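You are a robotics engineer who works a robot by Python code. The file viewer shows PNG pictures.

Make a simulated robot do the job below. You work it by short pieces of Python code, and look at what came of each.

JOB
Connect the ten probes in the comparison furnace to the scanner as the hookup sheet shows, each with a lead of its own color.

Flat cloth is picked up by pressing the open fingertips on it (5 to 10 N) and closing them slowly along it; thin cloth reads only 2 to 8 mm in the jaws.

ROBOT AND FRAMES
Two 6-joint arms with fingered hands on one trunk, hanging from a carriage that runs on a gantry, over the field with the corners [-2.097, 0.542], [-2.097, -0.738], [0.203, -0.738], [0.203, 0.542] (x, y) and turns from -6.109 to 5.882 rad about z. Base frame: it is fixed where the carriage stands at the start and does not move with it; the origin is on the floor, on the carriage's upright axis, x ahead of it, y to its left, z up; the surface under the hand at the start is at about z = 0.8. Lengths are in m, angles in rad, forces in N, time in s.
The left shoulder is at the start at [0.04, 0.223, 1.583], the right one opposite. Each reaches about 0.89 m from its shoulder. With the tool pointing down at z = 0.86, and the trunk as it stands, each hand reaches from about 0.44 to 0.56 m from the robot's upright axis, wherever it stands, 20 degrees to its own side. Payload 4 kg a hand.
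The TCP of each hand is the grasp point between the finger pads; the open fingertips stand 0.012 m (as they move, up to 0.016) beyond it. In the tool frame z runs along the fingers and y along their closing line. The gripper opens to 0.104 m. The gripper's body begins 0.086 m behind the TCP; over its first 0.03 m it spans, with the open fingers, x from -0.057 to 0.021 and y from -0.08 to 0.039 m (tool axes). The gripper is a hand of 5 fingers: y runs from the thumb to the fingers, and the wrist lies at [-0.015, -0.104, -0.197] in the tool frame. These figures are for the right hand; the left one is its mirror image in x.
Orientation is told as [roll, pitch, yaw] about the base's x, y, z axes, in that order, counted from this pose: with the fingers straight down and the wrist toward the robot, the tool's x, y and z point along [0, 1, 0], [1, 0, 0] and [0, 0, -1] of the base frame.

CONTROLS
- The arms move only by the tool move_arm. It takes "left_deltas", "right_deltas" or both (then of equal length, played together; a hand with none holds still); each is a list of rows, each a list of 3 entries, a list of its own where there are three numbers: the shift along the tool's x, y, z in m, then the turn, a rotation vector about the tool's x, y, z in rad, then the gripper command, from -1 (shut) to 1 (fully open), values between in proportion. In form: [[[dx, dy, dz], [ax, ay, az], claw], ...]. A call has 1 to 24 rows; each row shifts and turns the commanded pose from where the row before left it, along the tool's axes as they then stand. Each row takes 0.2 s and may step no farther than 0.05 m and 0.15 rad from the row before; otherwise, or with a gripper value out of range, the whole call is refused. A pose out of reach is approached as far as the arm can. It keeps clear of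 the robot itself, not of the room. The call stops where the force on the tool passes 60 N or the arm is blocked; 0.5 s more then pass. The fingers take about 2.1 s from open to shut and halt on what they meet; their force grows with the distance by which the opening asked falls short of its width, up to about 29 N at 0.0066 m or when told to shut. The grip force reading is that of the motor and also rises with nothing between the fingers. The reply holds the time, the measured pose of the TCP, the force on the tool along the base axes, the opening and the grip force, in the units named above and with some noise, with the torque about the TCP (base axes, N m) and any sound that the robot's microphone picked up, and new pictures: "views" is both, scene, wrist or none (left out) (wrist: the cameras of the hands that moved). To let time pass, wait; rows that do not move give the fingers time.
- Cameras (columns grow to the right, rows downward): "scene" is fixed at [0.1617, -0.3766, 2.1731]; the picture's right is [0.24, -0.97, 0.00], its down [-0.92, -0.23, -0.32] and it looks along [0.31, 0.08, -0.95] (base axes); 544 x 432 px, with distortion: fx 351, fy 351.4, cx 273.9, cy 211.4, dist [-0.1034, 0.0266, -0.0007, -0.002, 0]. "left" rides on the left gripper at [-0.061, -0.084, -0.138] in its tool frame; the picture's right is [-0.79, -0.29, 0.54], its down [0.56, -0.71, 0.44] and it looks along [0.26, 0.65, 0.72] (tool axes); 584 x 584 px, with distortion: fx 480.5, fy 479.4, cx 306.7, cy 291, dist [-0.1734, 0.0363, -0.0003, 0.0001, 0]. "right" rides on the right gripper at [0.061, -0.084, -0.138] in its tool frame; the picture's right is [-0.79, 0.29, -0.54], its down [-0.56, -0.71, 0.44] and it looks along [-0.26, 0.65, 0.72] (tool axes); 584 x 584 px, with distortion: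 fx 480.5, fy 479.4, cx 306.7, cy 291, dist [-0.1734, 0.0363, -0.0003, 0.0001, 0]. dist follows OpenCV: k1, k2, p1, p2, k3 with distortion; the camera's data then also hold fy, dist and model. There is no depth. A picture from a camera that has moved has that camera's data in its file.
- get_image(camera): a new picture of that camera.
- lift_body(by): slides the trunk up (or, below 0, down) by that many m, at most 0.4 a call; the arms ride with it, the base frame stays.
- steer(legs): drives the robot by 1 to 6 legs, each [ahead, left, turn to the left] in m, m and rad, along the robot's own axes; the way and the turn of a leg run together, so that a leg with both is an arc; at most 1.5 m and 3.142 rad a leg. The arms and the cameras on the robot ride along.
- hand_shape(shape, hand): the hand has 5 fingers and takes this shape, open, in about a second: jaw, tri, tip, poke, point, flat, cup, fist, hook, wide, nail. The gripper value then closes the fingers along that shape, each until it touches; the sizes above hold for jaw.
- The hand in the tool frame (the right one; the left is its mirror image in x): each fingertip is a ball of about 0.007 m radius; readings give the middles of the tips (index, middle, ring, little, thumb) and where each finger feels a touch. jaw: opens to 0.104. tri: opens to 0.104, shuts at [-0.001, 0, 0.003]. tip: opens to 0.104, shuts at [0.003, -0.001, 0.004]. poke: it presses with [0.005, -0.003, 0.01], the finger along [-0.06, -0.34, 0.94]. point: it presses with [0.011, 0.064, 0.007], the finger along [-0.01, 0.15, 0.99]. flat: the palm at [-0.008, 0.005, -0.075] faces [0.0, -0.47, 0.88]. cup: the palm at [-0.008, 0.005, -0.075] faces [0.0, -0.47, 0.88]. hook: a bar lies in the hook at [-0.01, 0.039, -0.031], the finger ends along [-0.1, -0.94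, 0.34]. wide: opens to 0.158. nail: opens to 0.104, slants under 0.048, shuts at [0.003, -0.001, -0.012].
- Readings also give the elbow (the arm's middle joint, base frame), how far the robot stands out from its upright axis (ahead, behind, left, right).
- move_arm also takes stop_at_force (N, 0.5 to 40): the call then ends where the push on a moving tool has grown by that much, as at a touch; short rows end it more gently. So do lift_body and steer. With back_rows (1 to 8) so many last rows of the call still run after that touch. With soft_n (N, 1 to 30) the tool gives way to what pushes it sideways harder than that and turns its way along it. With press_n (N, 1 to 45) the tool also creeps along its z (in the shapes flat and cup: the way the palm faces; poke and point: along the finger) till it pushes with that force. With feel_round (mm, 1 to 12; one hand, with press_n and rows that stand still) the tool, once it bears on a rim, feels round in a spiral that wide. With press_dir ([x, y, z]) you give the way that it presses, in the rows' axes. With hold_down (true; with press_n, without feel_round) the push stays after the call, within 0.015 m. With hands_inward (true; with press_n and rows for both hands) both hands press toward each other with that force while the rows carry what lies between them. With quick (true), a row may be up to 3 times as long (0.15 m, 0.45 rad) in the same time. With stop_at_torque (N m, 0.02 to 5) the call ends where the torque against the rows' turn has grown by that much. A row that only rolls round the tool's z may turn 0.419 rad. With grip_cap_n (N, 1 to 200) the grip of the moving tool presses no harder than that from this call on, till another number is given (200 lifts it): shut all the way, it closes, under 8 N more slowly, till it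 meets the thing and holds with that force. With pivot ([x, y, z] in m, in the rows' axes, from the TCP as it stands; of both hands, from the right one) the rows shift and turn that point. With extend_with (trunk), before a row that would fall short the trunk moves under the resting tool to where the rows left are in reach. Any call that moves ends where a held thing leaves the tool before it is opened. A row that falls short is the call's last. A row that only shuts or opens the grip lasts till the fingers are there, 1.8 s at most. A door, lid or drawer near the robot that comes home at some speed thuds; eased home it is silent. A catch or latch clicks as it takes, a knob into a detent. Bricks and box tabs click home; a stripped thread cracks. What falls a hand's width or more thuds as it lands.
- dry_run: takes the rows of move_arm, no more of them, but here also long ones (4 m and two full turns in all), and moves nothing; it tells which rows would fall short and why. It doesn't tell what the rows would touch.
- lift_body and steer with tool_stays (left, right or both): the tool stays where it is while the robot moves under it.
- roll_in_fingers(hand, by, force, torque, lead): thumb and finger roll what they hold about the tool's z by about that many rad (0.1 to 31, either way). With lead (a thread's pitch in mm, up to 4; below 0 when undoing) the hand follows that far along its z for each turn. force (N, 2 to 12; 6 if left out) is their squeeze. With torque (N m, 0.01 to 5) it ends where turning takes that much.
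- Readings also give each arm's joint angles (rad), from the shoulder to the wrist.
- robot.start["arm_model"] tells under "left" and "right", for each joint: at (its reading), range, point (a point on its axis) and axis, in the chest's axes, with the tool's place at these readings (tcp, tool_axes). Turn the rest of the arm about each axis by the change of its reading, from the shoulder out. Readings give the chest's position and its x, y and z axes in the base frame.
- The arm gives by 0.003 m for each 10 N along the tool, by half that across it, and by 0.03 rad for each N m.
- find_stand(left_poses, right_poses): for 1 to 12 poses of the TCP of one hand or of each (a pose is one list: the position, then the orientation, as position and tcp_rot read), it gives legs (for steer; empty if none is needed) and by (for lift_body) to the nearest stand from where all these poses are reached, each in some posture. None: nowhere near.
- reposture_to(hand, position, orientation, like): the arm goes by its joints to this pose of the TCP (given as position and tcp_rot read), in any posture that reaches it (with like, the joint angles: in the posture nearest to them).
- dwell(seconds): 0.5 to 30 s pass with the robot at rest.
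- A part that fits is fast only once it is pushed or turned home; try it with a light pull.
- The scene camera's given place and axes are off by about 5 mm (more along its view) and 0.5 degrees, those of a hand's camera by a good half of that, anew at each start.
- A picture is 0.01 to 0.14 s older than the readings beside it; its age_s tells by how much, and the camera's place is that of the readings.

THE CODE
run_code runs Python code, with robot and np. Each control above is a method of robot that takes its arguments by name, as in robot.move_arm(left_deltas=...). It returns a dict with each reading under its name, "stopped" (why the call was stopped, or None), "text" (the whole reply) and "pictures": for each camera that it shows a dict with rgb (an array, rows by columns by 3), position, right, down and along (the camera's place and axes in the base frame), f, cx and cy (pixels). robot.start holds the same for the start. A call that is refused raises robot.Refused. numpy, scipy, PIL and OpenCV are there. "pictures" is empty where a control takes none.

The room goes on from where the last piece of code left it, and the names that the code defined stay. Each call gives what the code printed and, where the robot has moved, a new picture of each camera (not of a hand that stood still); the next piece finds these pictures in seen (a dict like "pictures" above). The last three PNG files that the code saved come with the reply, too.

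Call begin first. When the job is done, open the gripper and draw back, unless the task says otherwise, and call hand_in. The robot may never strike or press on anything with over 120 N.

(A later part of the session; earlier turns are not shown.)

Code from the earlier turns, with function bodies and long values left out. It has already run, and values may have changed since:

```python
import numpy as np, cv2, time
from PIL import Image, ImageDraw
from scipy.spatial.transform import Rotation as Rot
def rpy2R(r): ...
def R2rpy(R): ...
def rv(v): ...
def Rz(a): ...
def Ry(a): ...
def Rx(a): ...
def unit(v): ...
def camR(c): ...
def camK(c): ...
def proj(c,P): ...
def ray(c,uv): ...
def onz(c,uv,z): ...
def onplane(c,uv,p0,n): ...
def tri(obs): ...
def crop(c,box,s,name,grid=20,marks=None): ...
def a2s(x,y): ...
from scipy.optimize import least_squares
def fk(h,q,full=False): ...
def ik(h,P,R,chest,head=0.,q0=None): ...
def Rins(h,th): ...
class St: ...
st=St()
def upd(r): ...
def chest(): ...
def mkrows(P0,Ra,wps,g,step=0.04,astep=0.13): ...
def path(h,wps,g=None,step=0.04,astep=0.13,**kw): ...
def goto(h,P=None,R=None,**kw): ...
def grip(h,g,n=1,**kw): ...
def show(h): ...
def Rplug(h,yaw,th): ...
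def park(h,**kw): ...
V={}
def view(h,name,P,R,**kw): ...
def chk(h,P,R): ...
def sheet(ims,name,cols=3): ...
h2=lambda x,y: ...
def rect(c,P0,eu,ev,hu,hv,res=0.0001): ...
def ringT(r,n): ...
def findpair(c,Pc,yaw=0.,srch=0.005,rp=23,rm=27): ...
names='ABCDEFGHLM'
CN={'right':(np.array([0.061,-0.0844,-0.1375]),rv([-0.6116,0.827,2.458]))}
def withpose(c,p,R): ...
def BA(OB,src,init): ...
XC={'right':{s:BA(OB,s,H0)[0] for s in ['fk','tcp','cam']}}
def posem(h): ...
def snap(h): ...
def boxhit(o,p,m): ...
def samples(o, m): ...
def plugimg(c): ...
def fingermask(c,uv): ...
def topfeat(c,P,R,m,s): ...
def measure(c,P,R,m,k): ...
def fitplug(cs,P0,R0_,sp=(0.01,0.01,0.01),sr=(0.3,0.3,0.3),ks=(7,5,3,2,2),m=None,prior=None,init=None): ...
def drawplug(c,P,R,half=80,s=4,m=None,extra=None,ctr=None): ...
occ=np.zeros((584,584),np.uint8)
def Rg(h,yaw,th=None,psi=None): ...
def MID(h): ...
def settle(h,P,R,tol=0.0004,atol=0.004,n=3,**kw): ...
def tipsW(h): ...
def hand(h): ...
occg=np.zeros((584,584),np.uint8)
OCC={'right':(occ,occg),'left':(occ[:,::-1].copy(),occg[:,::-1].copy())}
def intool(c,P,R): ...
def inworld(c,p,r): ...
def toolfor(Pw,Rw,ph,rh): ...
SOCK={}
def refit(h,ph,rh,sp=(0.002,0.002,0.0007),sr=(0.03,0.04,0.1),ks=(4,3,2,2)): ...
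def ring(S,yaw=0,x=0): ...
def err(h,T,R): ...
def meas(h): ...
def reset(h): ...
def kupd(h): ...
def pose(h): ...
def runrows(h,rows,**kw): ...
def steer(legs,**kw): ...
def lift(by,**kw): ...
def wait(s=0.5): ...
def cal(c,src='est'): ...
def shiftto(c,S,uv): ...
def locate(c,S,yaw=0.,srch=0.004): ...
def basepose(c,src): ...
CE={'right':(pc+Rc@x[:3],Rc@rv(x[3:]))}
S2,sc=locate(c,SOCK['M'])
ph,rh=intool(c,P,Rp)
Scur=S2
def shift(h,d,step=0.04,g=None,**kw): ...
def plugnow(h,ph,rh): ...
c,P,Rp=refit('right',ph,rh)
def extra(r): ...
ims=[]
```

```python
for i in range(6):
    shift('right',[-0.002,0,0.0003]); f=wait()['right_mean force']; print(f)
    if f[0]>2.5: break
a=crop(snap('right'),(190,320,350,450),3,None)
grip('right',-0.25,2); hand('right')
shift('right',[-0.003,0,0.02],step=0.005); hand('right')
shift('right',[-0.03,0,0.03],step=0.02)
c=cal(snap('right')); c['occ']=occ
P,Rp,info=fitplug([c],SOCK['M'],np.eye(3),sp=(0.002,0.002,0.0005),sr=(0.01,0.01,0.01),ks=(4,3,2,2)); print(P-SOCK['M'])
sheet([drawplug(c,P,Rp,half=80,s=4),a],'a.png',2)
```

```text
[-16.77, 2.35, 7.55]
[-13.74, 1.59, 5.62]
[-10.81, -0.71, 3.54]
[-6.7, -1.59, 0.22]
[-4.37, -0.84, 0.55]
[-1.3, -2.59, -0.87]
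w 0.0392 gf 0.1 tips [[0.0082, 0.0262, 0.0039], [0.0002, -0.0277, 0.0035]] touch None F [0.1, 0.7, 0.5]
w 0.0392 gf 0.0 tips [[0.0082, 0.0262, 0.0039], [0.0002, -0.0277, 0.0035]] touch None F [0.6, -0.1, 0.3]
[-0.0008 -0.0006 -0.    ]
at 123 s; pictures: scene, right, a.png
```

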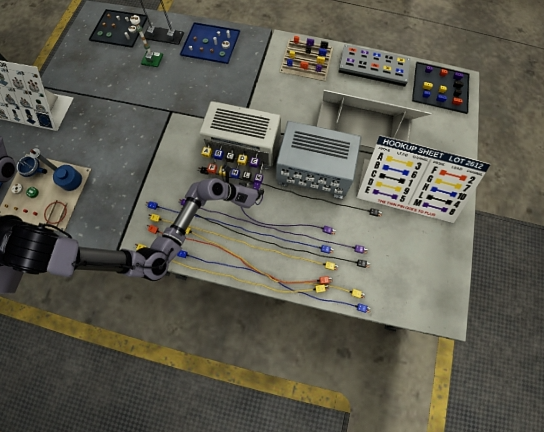

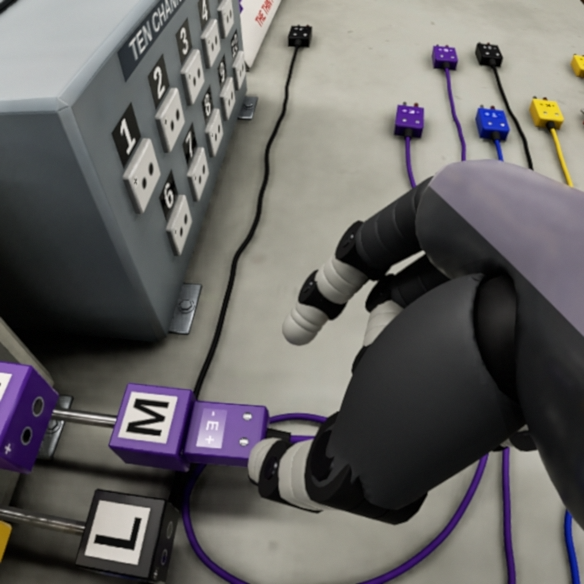

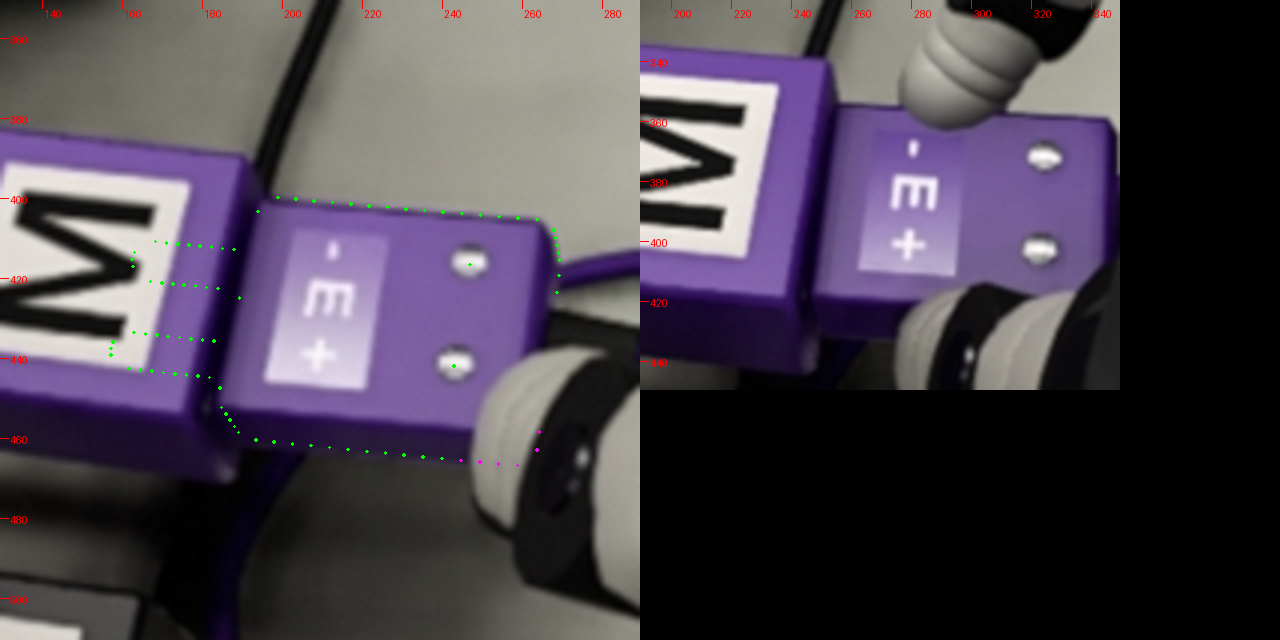

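```python
goto('right',[0.6,-0.1,0.96],Rg('right',0.4))
def calavg(c):
    p,R=basepose(c,'avg'); x=XC[c['h']]['avg']; return withpose(c,p+R@x[:3],R@rv(x[3:6]))
cs=[calavg(V[k]) for k in ('f0','f6','f7')]
for c in cs: c['occ']=occ
a=tri([(cs[1],(66,179)),(cs[2],(140,308))]); b=tri([(cs[1],(53,189)),(cs[2],(144,328))]); print(a,b)
ZP=0.8062
P,Rp,info=fitplug(cs,np.array([0.722,0.092,ZP]),Rz(1.55),sp=(0.01,0.01,0.0005),sr=(0.003,0.003,0.2),ks=(10,7,5,3,2,2))
print(P,Rot.from_matrix(Rp).as_euler('xyz'),info['inl'])
sheet([drawplug(c,P,Rp,half=70,s=4) for c in cs],'a.png')
goto('right',[0.58,0.1,0.97],Rg('right',1.0))
crop(snap('scene'),(120,150,400,330),5,'b.png')
```

```text
(array([0.7264, 0.0981, 0.8045]), [0.4, 0.5]) (array([0.7144, 0.0991, 0.806 ]), [0.7, 0.8])
[0.72   0.0862 0.805 ] [ 0.0002 -0.0007  1.5526] 0.815
at 126 s; pictures: scene, right, a.png, b.png
```

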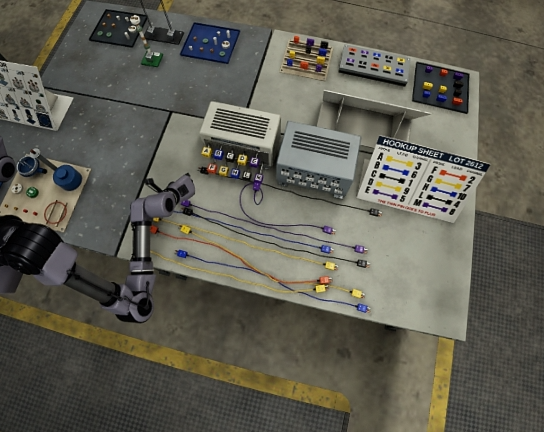

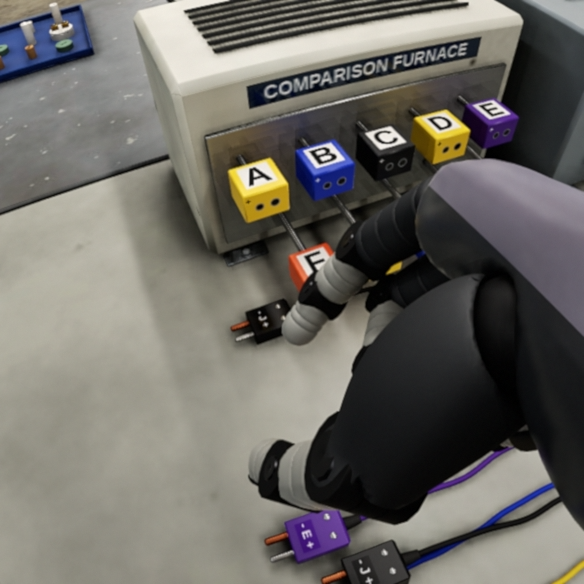

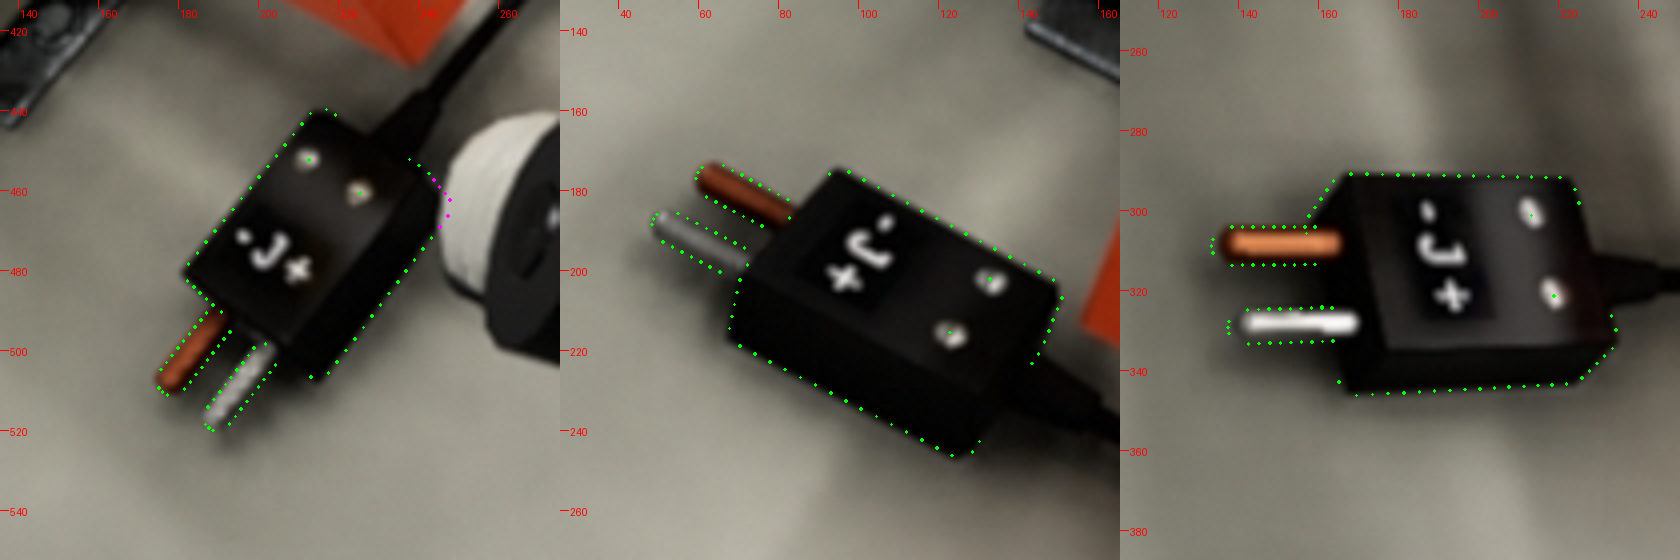

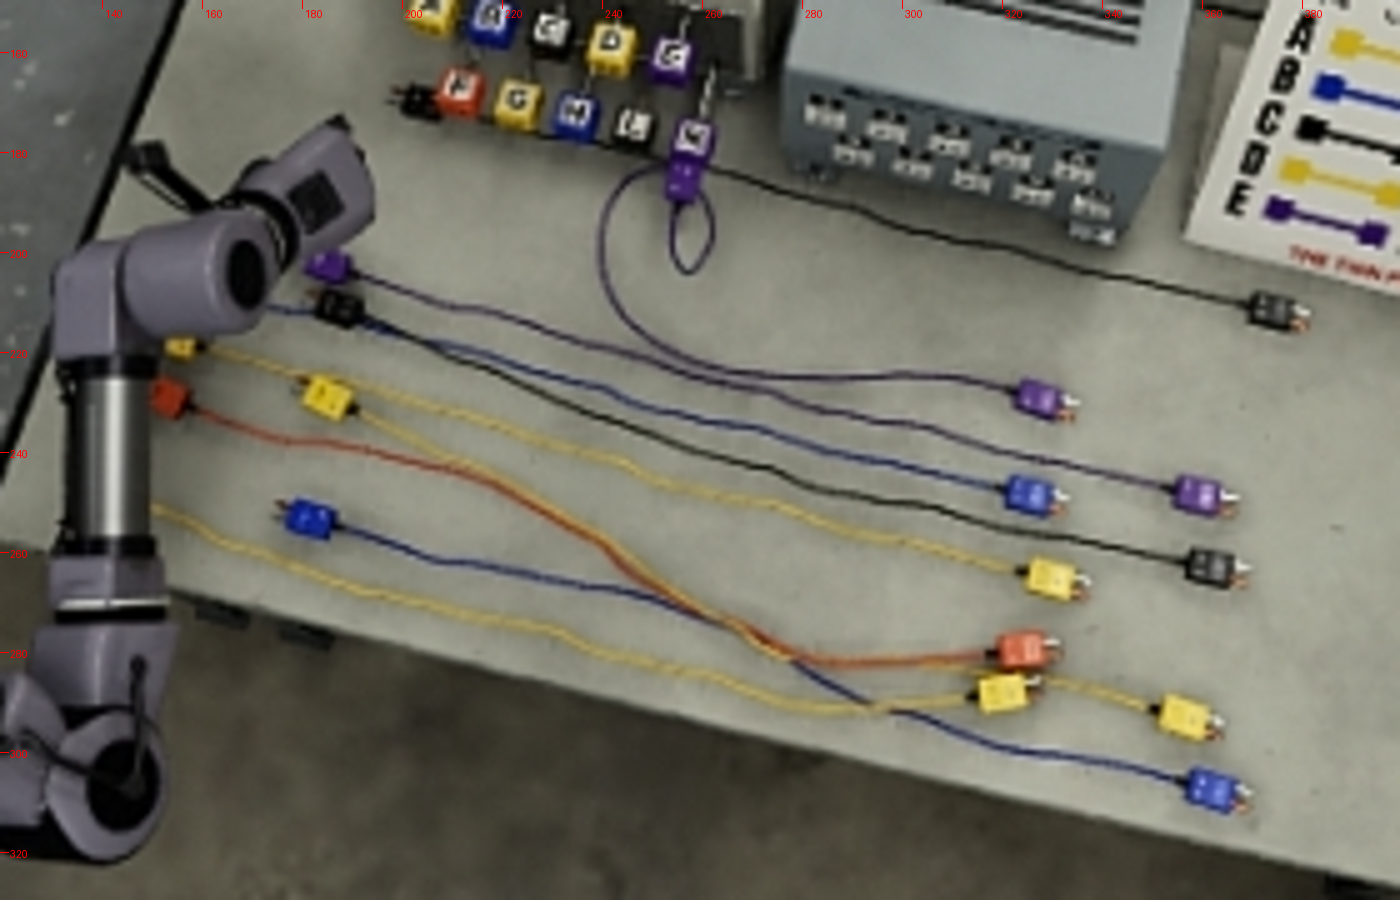

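```python
def park(h,**kw):
    c,hd=chest(); s=1 if h=='left' else -1
    return goto(h,c+Rz(hd)@np.array([0.62,0.28*s,-0.03]),Rz(hd)@rpy2R([0,-0.8,0]),**kw)
goto('right',[0.68,0.15,1.1],rpy2R([0,-0.3,0])); park('right'); show('right')
steer([[0,-0.45,0]]); print(st.r['chest position'],st.r['chest axes'],st.r['robot x, y, heading'])
CN['left']=(np.array([-0.061,-0.0844,-0.1375]),None)
c=snap('left'); print(c['R'].T@(c['position']-c['P']),Rot.from_matrix(c['R'].T@camR(c)).as_rotvec())
Mx=np.diag([-1.,1,1]); CN['left']=(Mx@CN['right'][0],Mx@CN['right'][1]@Mx); print(Rot.from_matrix(CN['left'][1]).as_rotvec())
CE['left']=CN['left']
cands={'l0':([0.63,0.03,0.87],rpy2R([0,-0.1,0])),
'l1':([0.63,-0.05,0.88],rpy2R([-0.1,-0.1,0.2])),
'l2':([0.65,-0.05,0.89],Rplug('left',-0.7,0.6)),
'l3':([0.62,-0.08,0.92],Rplug('left',-0.3,0.9)),
'l4':([0.65,0.08,0.88],Rplug('left',-0.7,0.6)),
'l5':([0.63,0.12,0.87],rpy2R([0.2,-0.15,-0.3])),
'pick':([0.72,0.07,0.81],Rg('left',-1.59))}
for k,(P,R) in cands.items(): print(k,chk('left',P,R))
```

```text
right P [0.7717, 0.1653, 1.3529] rot [-0.005, -0.799, -0.01] F [-0.1, 0.4, 0.4] w 0.0392 gf 0.0 q [0.667, 0.042, 0.0, 2.143, 0.024, -1.367, 0.021] chest [0.1546, 0.4496, 1.3847]
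[0.15, -0.0044, 1.3842] [[0.9999, -0.0117, 0.0], [0.0117, 0.9999, -0.0002], [0.0, 0.0002, 1.0]] [0.1468, -0.0089, -0.011]
[-0.0618 -0.0845 -0.1375] [-0.6103 -0.8273 -2.4584]
[-0.6116 -0.827  -2.458 ]
l0 (np.float64(0.0639), np.float64(0.0), array([ 0.01, -0.4 ,  0.  ,  1.61, -0.12, -0.92, -0.15]))
l1 (np.float64(0.116), np.float64(0.0), array([ 0.08, -0.4 ,  0.  ,  1.5 ,  0.04, -0.91,  0.01]))
l2 (np.float64(0.1208), np.float64(0.0), array([ 0.02, -0.4 ,  0.  ,  1.46, -0.02, -0.65,  0.74]))
l3 (np.float64(0.1054), np.float64(0.0), array([-0.27, -0.4 ,  0.  ,  1.63,  2.86,  0.25, -1.9 ]))
l4 (np.float64(0.0386), np.float64(0.0), array([-0.09, -0.4 ,  0.  ,  1.56, -0.53, -0.62,  1.12]))
l5 (np.float64(0.0101), np.float64(0.0), array([-0.09, -0.4 ,  0.  ,  1.74, -0.22, -0.83, -0.48]))
pick (np.float64(0.0), np.float64(0.22), array([ 0.28, -0.18,  0.  ,  1.18,  0.28, -0.81,  0.24]))
at 133 s; pictures: scene, right, left
```

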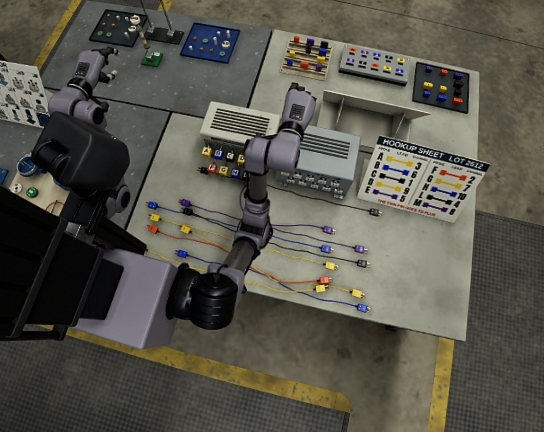

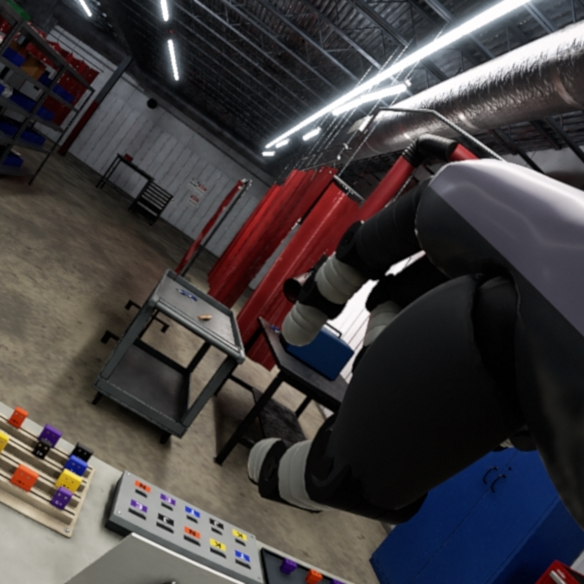

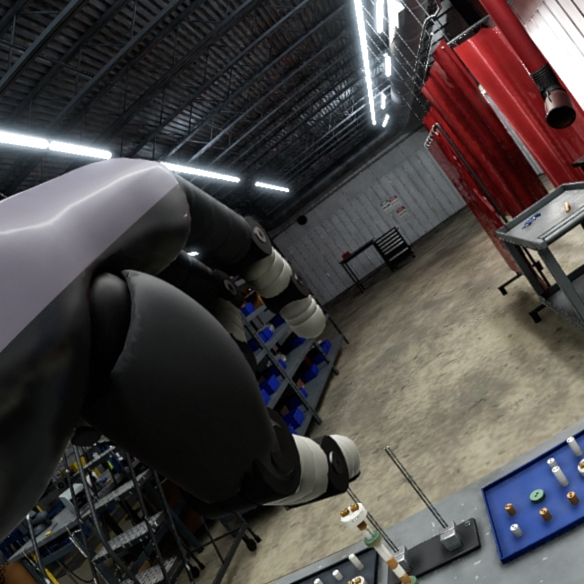

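```python
steer([[0,-0.3,0]]); print(st.r['chest position'],st.r['chest axes'],st.r['robot x, y, heading'])
cands={'l5':([0.62,0.08,0.88],rpy2R([0.2,-0.15,-0.3])),
'l0':([0.62,0.03,0.88],rpy2R([0,-0.1,0])),
'l1':([0.60,-0.05,0.89],rpy2R([-0.1,-0.2,0.2])),
'l2':([0.64,0.0,0.90],Rplug('left',-0.7,0.6)),
'l3':([0.62,0.0,0.93],Rplug('left',-0.3,0.9)),
'l4':([0.64,0.1,0.89],Rplug('left',-0.6,0.6)),
'l6':([0.64,0.12,0.88],Rplug('left',-1.3,0.6))}
for k,(P,R) in cands.items(): print(k,chk('left',P,R))
print(chk('left',[0.72,0.07,0.81],Rg('left',-1.59)))
goto('left',[0.66,0.05,1.1],rpy2R([0,-0.3,0]))
for k,(P,R) in cands.items():
    if chk('left',P,R)[0]<1e-3 and chk('left',P,R)[2][1]>-0.2: view('left',k,P,R)
ims=[]
for k in cands:
    if k in V:
        c=cal(V[k]); ims.append(crop(c,(0,0,584,584),1,None,grid=0,marks=proj(c,[SOCK[n] for n in names])))
sheet(ims,'a.png',3)
```

```text
[0.147, -0.3076, 1.3839] [[1.0, -0.0065, 0.0], [0.0065, 1.0, -0.0002], [0.0, 0.0002, 1.0]] [0.1444, -0.308, -0.008]
l5 (np.float64(0.0), np.float64(0.71), array([-0.16,  0.41,  0.  ,  1.8 ,  0.39, -0.81, -0.25]))
l0 (np.float64(0.0), np.float64(0.64), array([-0.11,  0.24,  0.  ,  1.83,  0.18, -0.97,  0.08]))
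l1 (np.float64(0.0), np.float64(0.33), array([-0.21, -0.07,  0.  ,  1.92, -0.15, -0.86,  0.23]))
l2 (np.float64(0.0), np.float64(0.49), array([-0.15,  0.09,  0.  ,  1.81, -0.17, -0.84,  1.19]))
l3 (np.float64(0.0), np.float64(0.36), array([-0.28, -0.04,  0.  ,  1.8 , -0.74, -0.65,  1.96]))
l4 (np.float64(0.0), np.float64(0.75), array([-0.16,  0.35,  0.  ,  1.7 , -0.07, -0.76,  1.41]))
l6 (np.float64(0.0), np.float64(0.99), array([-0.06,  0.67,  0.  ,  1.52,  1.13, -0.72,  0.23]))
(np.float64(0.0), np.float64(0.79), array([ 0.46,  0.4 ,  0.  ,  0.83,  1.07, -0.9 , -0.23]))
  off target left 0.003 0.006
at 151 s; pictures: scene, right, left, a.png
```

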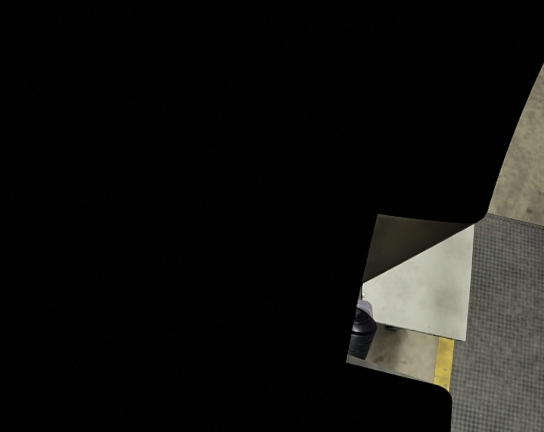

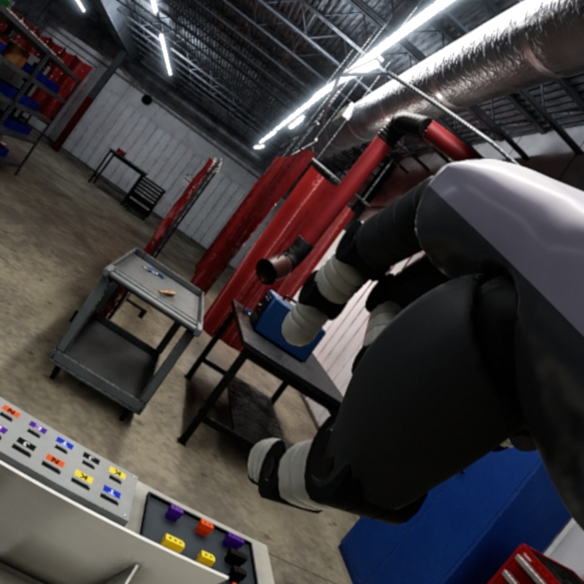

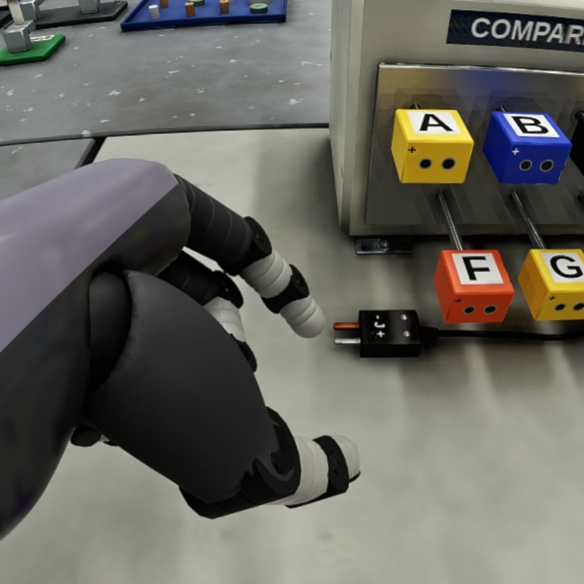

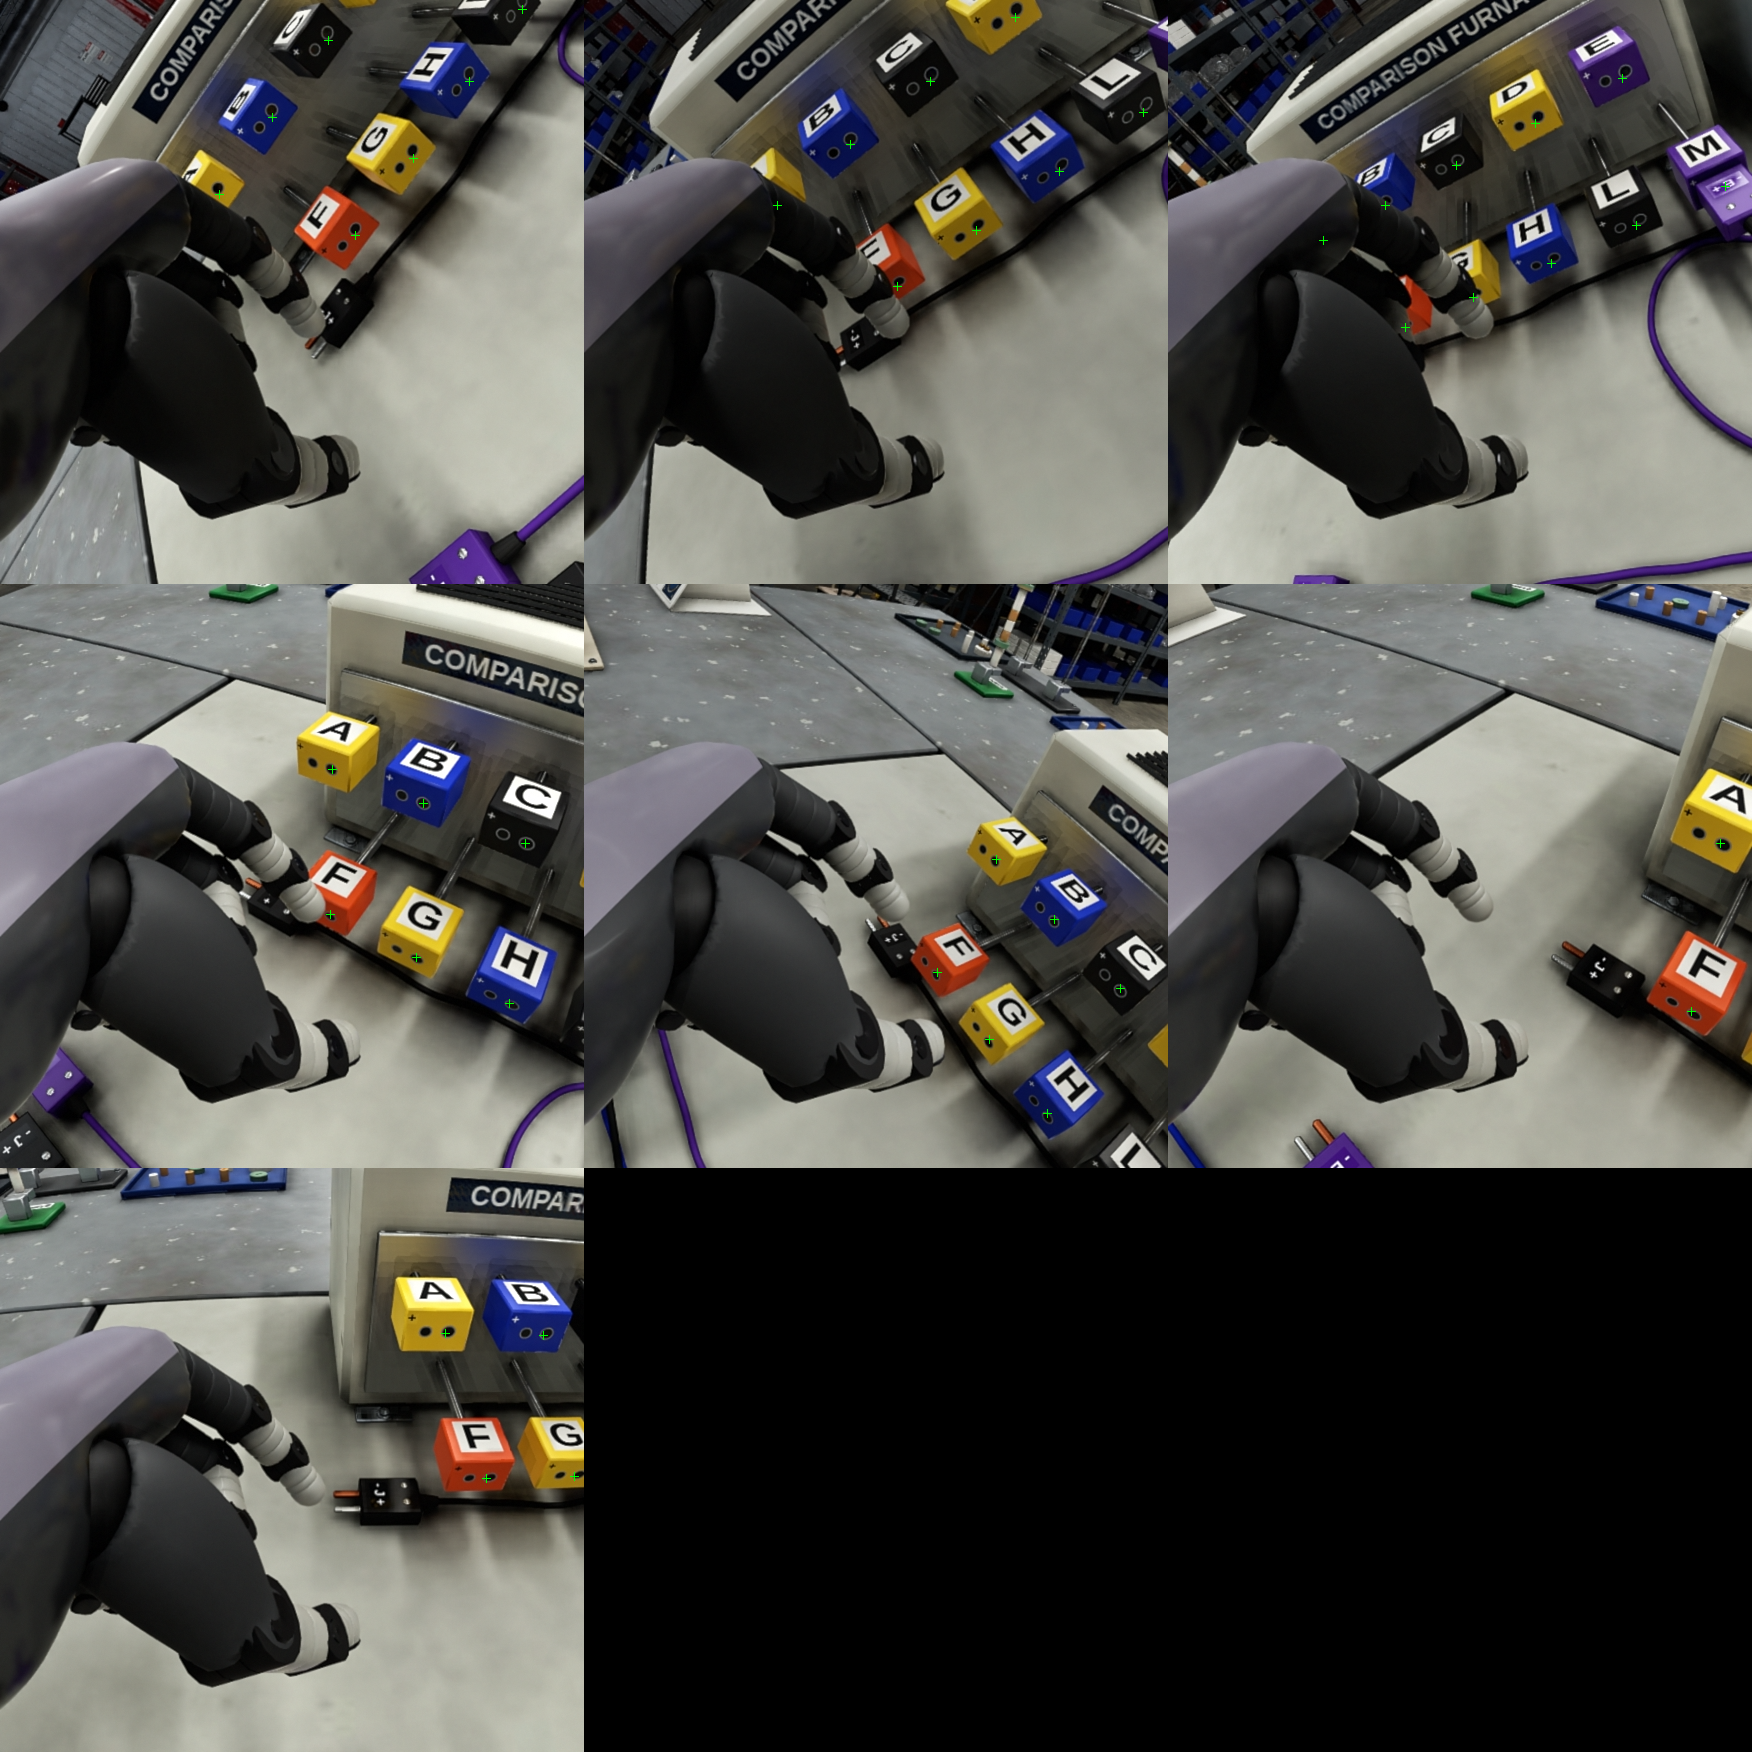

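```python
visl={'l5':'BCFGH','l0':'BCGHL','l1':'CDEHL','l2':'ABCGH','l3':'ABCFGH','l4':'AF','l6':'ABF'}
d=[]
for k in visl:
    c=V[k]; p,r=fk('left',c['q']); ch,hd=c['chest']; d.append(c['P']-(ch+Rz(hd)@p))
print(np.mean(d,0),np.std(d,0))
OBL=[]; ims=[]
for v,ns in visl.items():
    for n in ns:
        o,im=findpair(cal(V[v]),SOCK[n]+[0,0.004,0])
        I=Image.fromarray(im); dd=ImageDraw.Draw(I)
        for (uv,s,(x_,y_)),sg in zip(o,'+-'):
            OBL.append((v,n+sg,uv,s)); dd.ellipse([x_-24,y_-24,x_+24,y_+24],outline=(0,255,0))
        dd.text((2,2),v+n+' %.1f %.1f'%(o[0][1],o[1][1]),fill=(255,255,255)); ims.append(I.resize((160,100)))
sheet(ims,'a.png',8)
def BAgrid(OBs,pts,h):
    vs=sorted(set(o[0] for o in OBs)); B={v:basepose(V[v],'avg') for v in vs}; c0=np.mean(list(pts.values()),0)
    def f(x):
        res=[]
        for v in vs:
            p,R=B[v]; c=withpose(V[v],p+R@x[:3],R@rv(x[3:6])); oo=[o for o in OBs if o[0]==v]
            X=np.array([pts[o[1]] for o in oo]); X=c0+(X-c0)@Rz(x[9]).T+x[6:9]
            res.append((proj(c,X)-np.array([o[2] for o in oo])).ravel())
        res.append(x[:6]/np.array([.003]*3+[.006]*3)*2)
        return np.concatenate(res)
    s=least_squares(f,np.zeros(10),x_scale=0.001,loss='soft_l1')
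    print('rms',np.sqrt(np.mean(s.fun**2)),s.x); return s.x
pts={n+s:SOCK[n]+[0,y,0] for n in names for s,y in (('+',.00556),('-',-.00556))}
xl=BAgrid(OBL,pts,'left')
```

```text
[-0.0001 -0.001  -0.0001] [0.0005 0.0012 0.0008]
rms 0.8265413444390797 [ 0.0025  0.0007  0.0006 -0.0018 -0.002   0.0026 -0.0005  0.0022  0.0001  0.0019]
at 151 s; pictures: a.png
```

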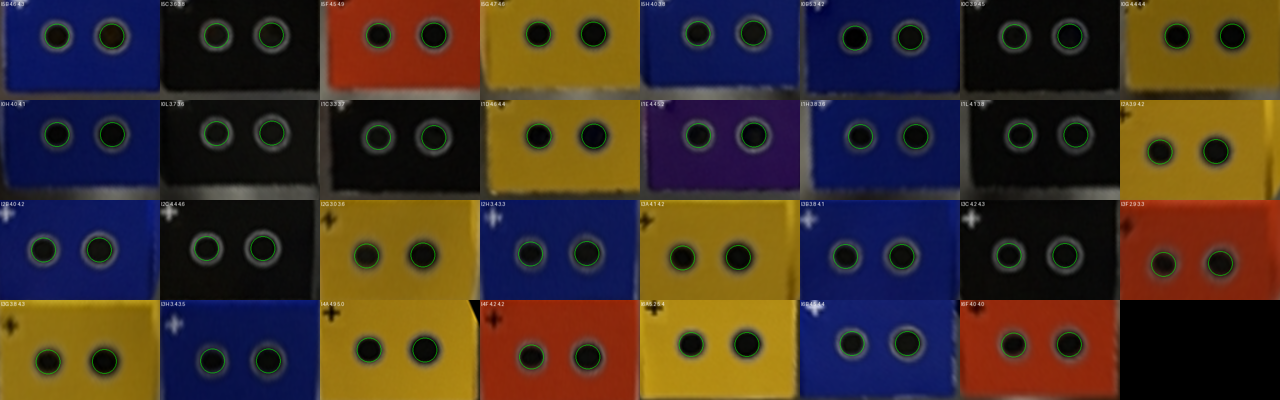

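```python
pc,Rc=CN['left']; CE['left']=(pc+Rc@xl[:3],Rc@rv(xl[3:6])); XC['left']={'avg':xl[:6]}
Mm=np.float32([[-1,0,613.4-9],[0,1,-6]])
OCC['left']=tuple(cv2.dilate(cv2.warpAffine(o,Mm,(584,584),borderMode=cv2.BORDER_REPLICATE),np.ones((3,3),np.uint8)) for o in (occ,occg))
def fittable(h,Pp,yw,ks=(8,5,3,2,2),sp=0.008,z=None):
    c=cal(snap(h)); c['occ']=OCC[h][0]
    P,Rp,info=fitplug([c],np.array([Pp[0],Pp[1],ZP if z is None else z]),Rz(yw),sp=(sp,sp,0.0002),sr=(0.003,0.003,0.2),ks=ks)
    e=Rot.from_matrix(Rp).as_euler('xyz'); print(' table fit',P,e.round(3),'inl %.2f'%info['inl'],info['n'],len(info['T'][0]))
    return c,P,e[2],info
c,Pp,yw,info=fittable('left',[0.7195,0.0884],1.553)
R=Rg('left',yw-np.pi); G=Pp+Rz(yw)@np.array([-0.014,0,0.0032]); T0=G-R@MID('left')
goto('left',T0+[-0.04,0.04,0.05],R)
goto('left',T0+[0,0.015,0.02],R,step=0.005,stop_at_force=3)
c,Pp,yw,info=fittable('left',Pp,yw,ks=(4,3,2,2))
drawplug(c,Pp,Rz(yw),half=130,s=3,extra=tipsW('left')).save('a.png'); hand('left')
```

```text
table fit [0.7181 0.088  0.8062] [0.    0.    1.549] inl 0.91 66 2
 table fit [0.7183 0.0887 0.8062] [0.    0.    1.554] inl 0.68 47 2
w 0.0407 gf 0.1 tips [[-0.0075, 0.0272, 0.0035], [-0.0005, -0.0276, 0.003]] touch None F [-0.1, 0.1, 0.3]
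at 155 s; pictures: scene, left, a.png
```

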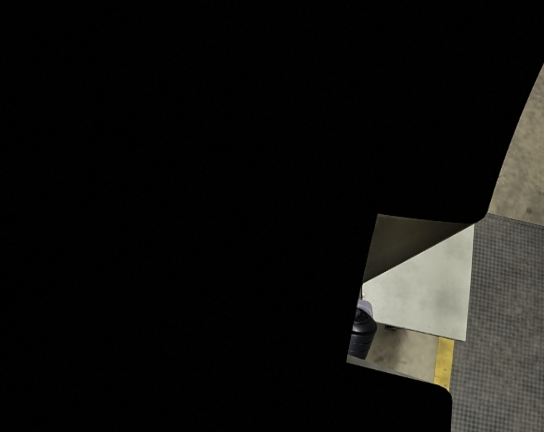

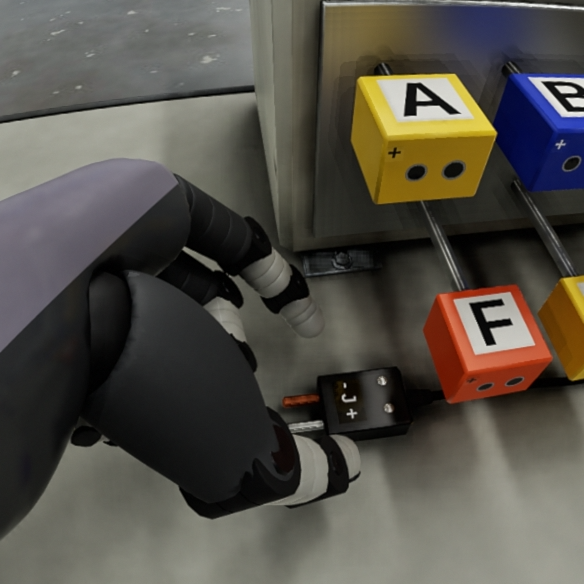

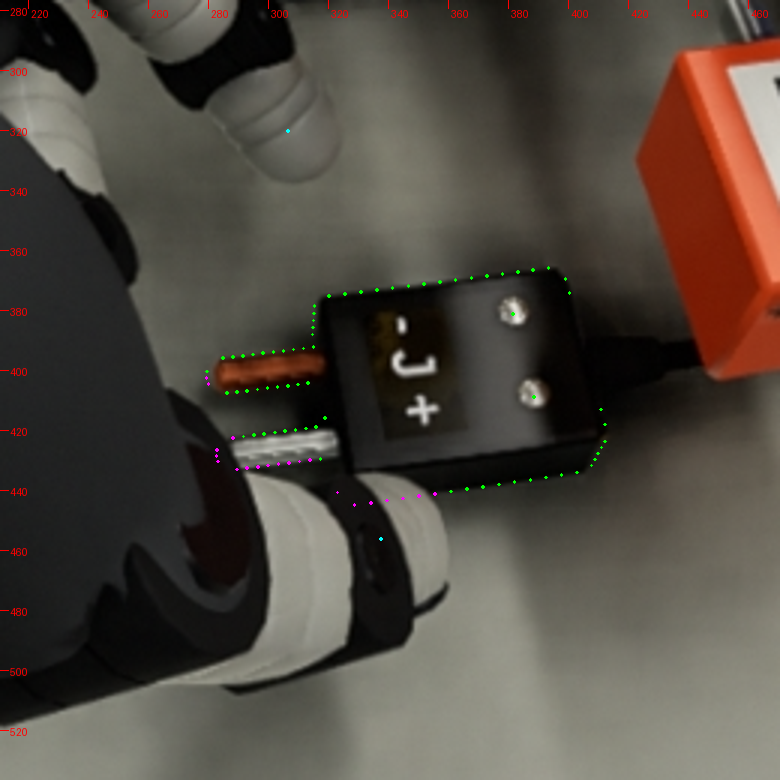

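```python
R=Rg('left',yw-np.pi); G=Pp+Rz(yw)@np.array([-0.014,0,0.0032]); T0=G-R@MID('left')
goto('left',T0+[0,0,0.004],R,step=0.005,stop_at_force=3)
r=goto('left',T0+[0,0,-0.003],R,step=0.001,stop_at_force=2.5); hand('left'); print(tipsW('left')[[0,4]])
grip('left',-1,3,grip_cap_n=200); hand('left')
P0_,R0_=pose('left'); pl_,rl_=R0_.T@(Pp-P0_),R0_.T@Rz(yw)
shift('left',[0,0,0.006],step=0.003)
wps=[toolfor([0.68,0.098,ZP+0.008],Rz(1.53),pl_,rl_),toolfor([0.635,0.11,ZP+0.006],Rz(1.45),pl_,rl_)]
path('left',wps,step=0.01); hand('left')
a=snap('left')
goto('left',*toolfor([0.635,0.11,ZP-0.002],Rz(1.45),pl_,rl_),step=0.001,stop_at_force=2.5)
grip('left',-0.2,2); shift('left',[0,0,0.04],step=0.01)
c,Pp,yw,info=fittable('left',[0.635,0.11],1.45)
sheet([a,c],'a.png',2)
```

```text
STOPPED: stopped in row 7 (left hand): the force on the tool changed by as much as was asked; the commanded pose now lies on the row's line, as far along as the tool got
  off target left 0.0042 0.003
w 0.0407 gf 0.0 tips [[-0.0075, 0.0272, 0.0035], [-0.0005, -0.0276, 0.003]] touch [[-0.005, 0.0295, 0.0132], None, None, None, None] F [0.2, 0.9, -0.5]
[[0.7469 0.0765 0.8096]
 [0.6917 0.0751 0.8117]]
w 0.0211 gf 12.4 tips [[-0.0068, 0.0161, 0.004], [0.0007, -0.0176, 0.0016]] touch [[-0.006, 0.0119, 0.004], None, None, None, [0.0005, -0.0123, 0.0017]] F [-0.5, 0.4, 0.8]
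w 0.0213 gf 13.0 tips [[-0.0068, 0.0161, 0.004], [-0.0007, -0.0189, 0.002]] touch [[-0.0067, 0.0116, 0.0035], None, None, None, [-0.0026, -0.0131, 0.0014]] F [-0.2, 0.3, -0.6]
STOPPED: stopped in row 9 (left hand): the force on the tool changed by as much as was asked; the commanded pose now lies on the row's line, as far along as the tool got
 table fit [0.6339 0.1137 0.8062] [ 0.   -0.    1.57] inl 0.91 22 1
at 169 s; pictures: scene, left, a.png
```

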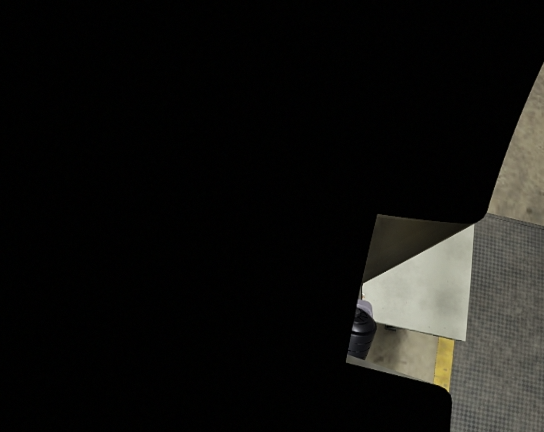

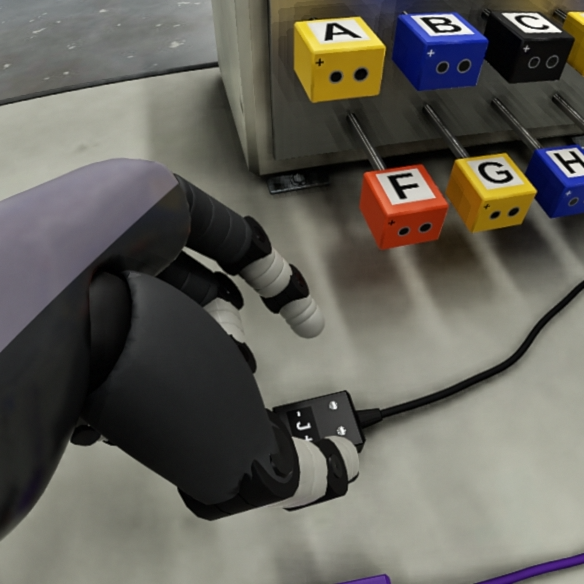

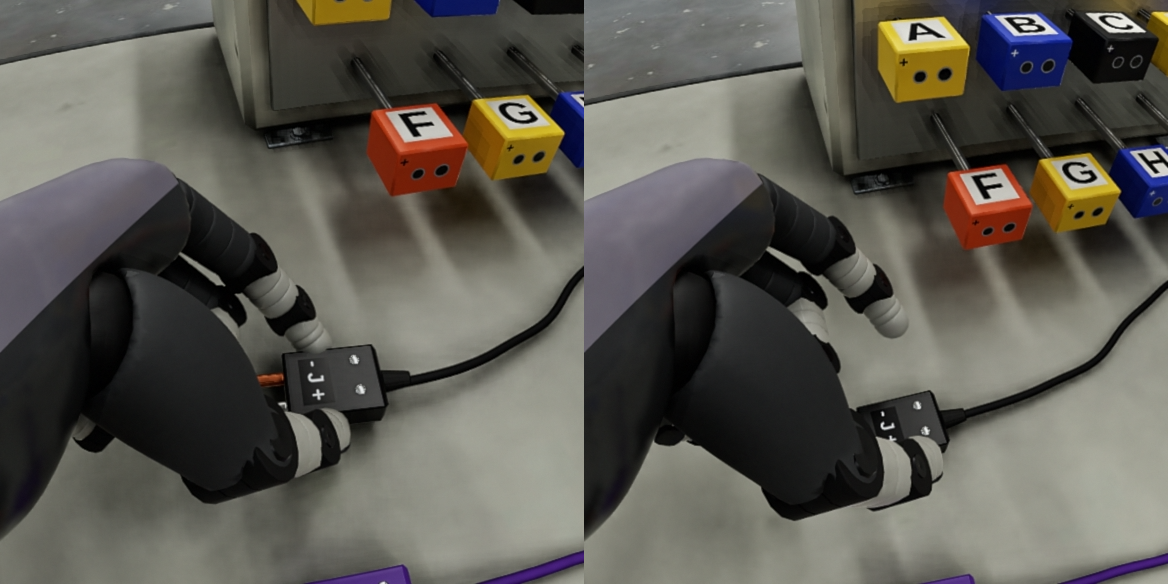

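```python
goto('left',[0.62,0.1,0.95],Rg('left',-1.5,0.3)); goto('left',[0.68,0.03,1.12],rpy2R([0,-0.3,0])); park('left')
ch,hd=chest(); d=Rz(-hd)@(np.array([0.15,0.45,0])-ch)
steer([[float(d[0]),float(d[1]),float(-hd)]]); print(st.r['chest position'],st.r['chest axes'])
goto('right',[0.66,0.12,1.1],rpy2R([0,-0.3,0]))
SOCK0={k:v.copy() for k,v in SOCK.items()}
for k in SOCK0: SOCK0[k]+=np.array([0,0.00025,0])
def regrid(h,views,base,srch=0.006,off=np.zeros(3)):
    OBs=[]; ims=[]
    for c,ns in views:
        for n in ns:
            o,im=findpair(c,base[n]+off,srch=srch)
            if min(o[0][1],o[1][1])<1.5: print('weak',n); continue
            for (uv,s,_),y in zip(o,(.00556,-.00556)): OBs.append((c,base[n]+[0,y,0],uv))
    c0=np.mean(list(base.values()),0)
    f=lambda x: np.concatenate([proj(c,c0+Rz(x[3])@(p-c0)+x[:3])-uv for c,p,uv in OBs]+[[x[3]/0.005]])
    s=least_squares(f,np.zeros(4),x_scale=1e-3,loss='soft_l1'); x=s.x
    print('regrid',x,'rms',np.sqrt(np.mean(s.fun**2)).round(2))
    return {n:c0+Rz(x[3])@(p-c0)+x[:3] for n,p in base.items()},x
v1=cal(view('right','r1',[0.62,0.05,0.93],Rplug('right',0.3,0.9)))
v2=cal(view('right','r2',[0.63,-0.06,0.92],Rplug('right',0.3,0.8)))
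v3=cal(view('right','r3',[0.62,-0.03,0.88],rpy2R([0.1,-0.1,-0.1])))
SOCK,xo=regrid('right',[(v1,'ABCDEF'),(v2,'BCDEGH'),(v3,'BCFG')],SOCK0)
sheet([crop(c,(0,0,584,584),1,None,grid=0,marks=proj(c,[SOCK[n] for n in names])) for c in (v1,v2,v3)],'a.png')
```

```text
[0.1466, 0.4578, 1.3838] [[1.0, 0.0074, 0.0], [-0.0074, 1.0, -0.0002], [0.0, 0.0002, 1.0]]
regrid [ 0.0004  0.0008 -0.0003 -0.0016] rms 0.64
at 187 s; pictures: scene, right, left, a.png
```

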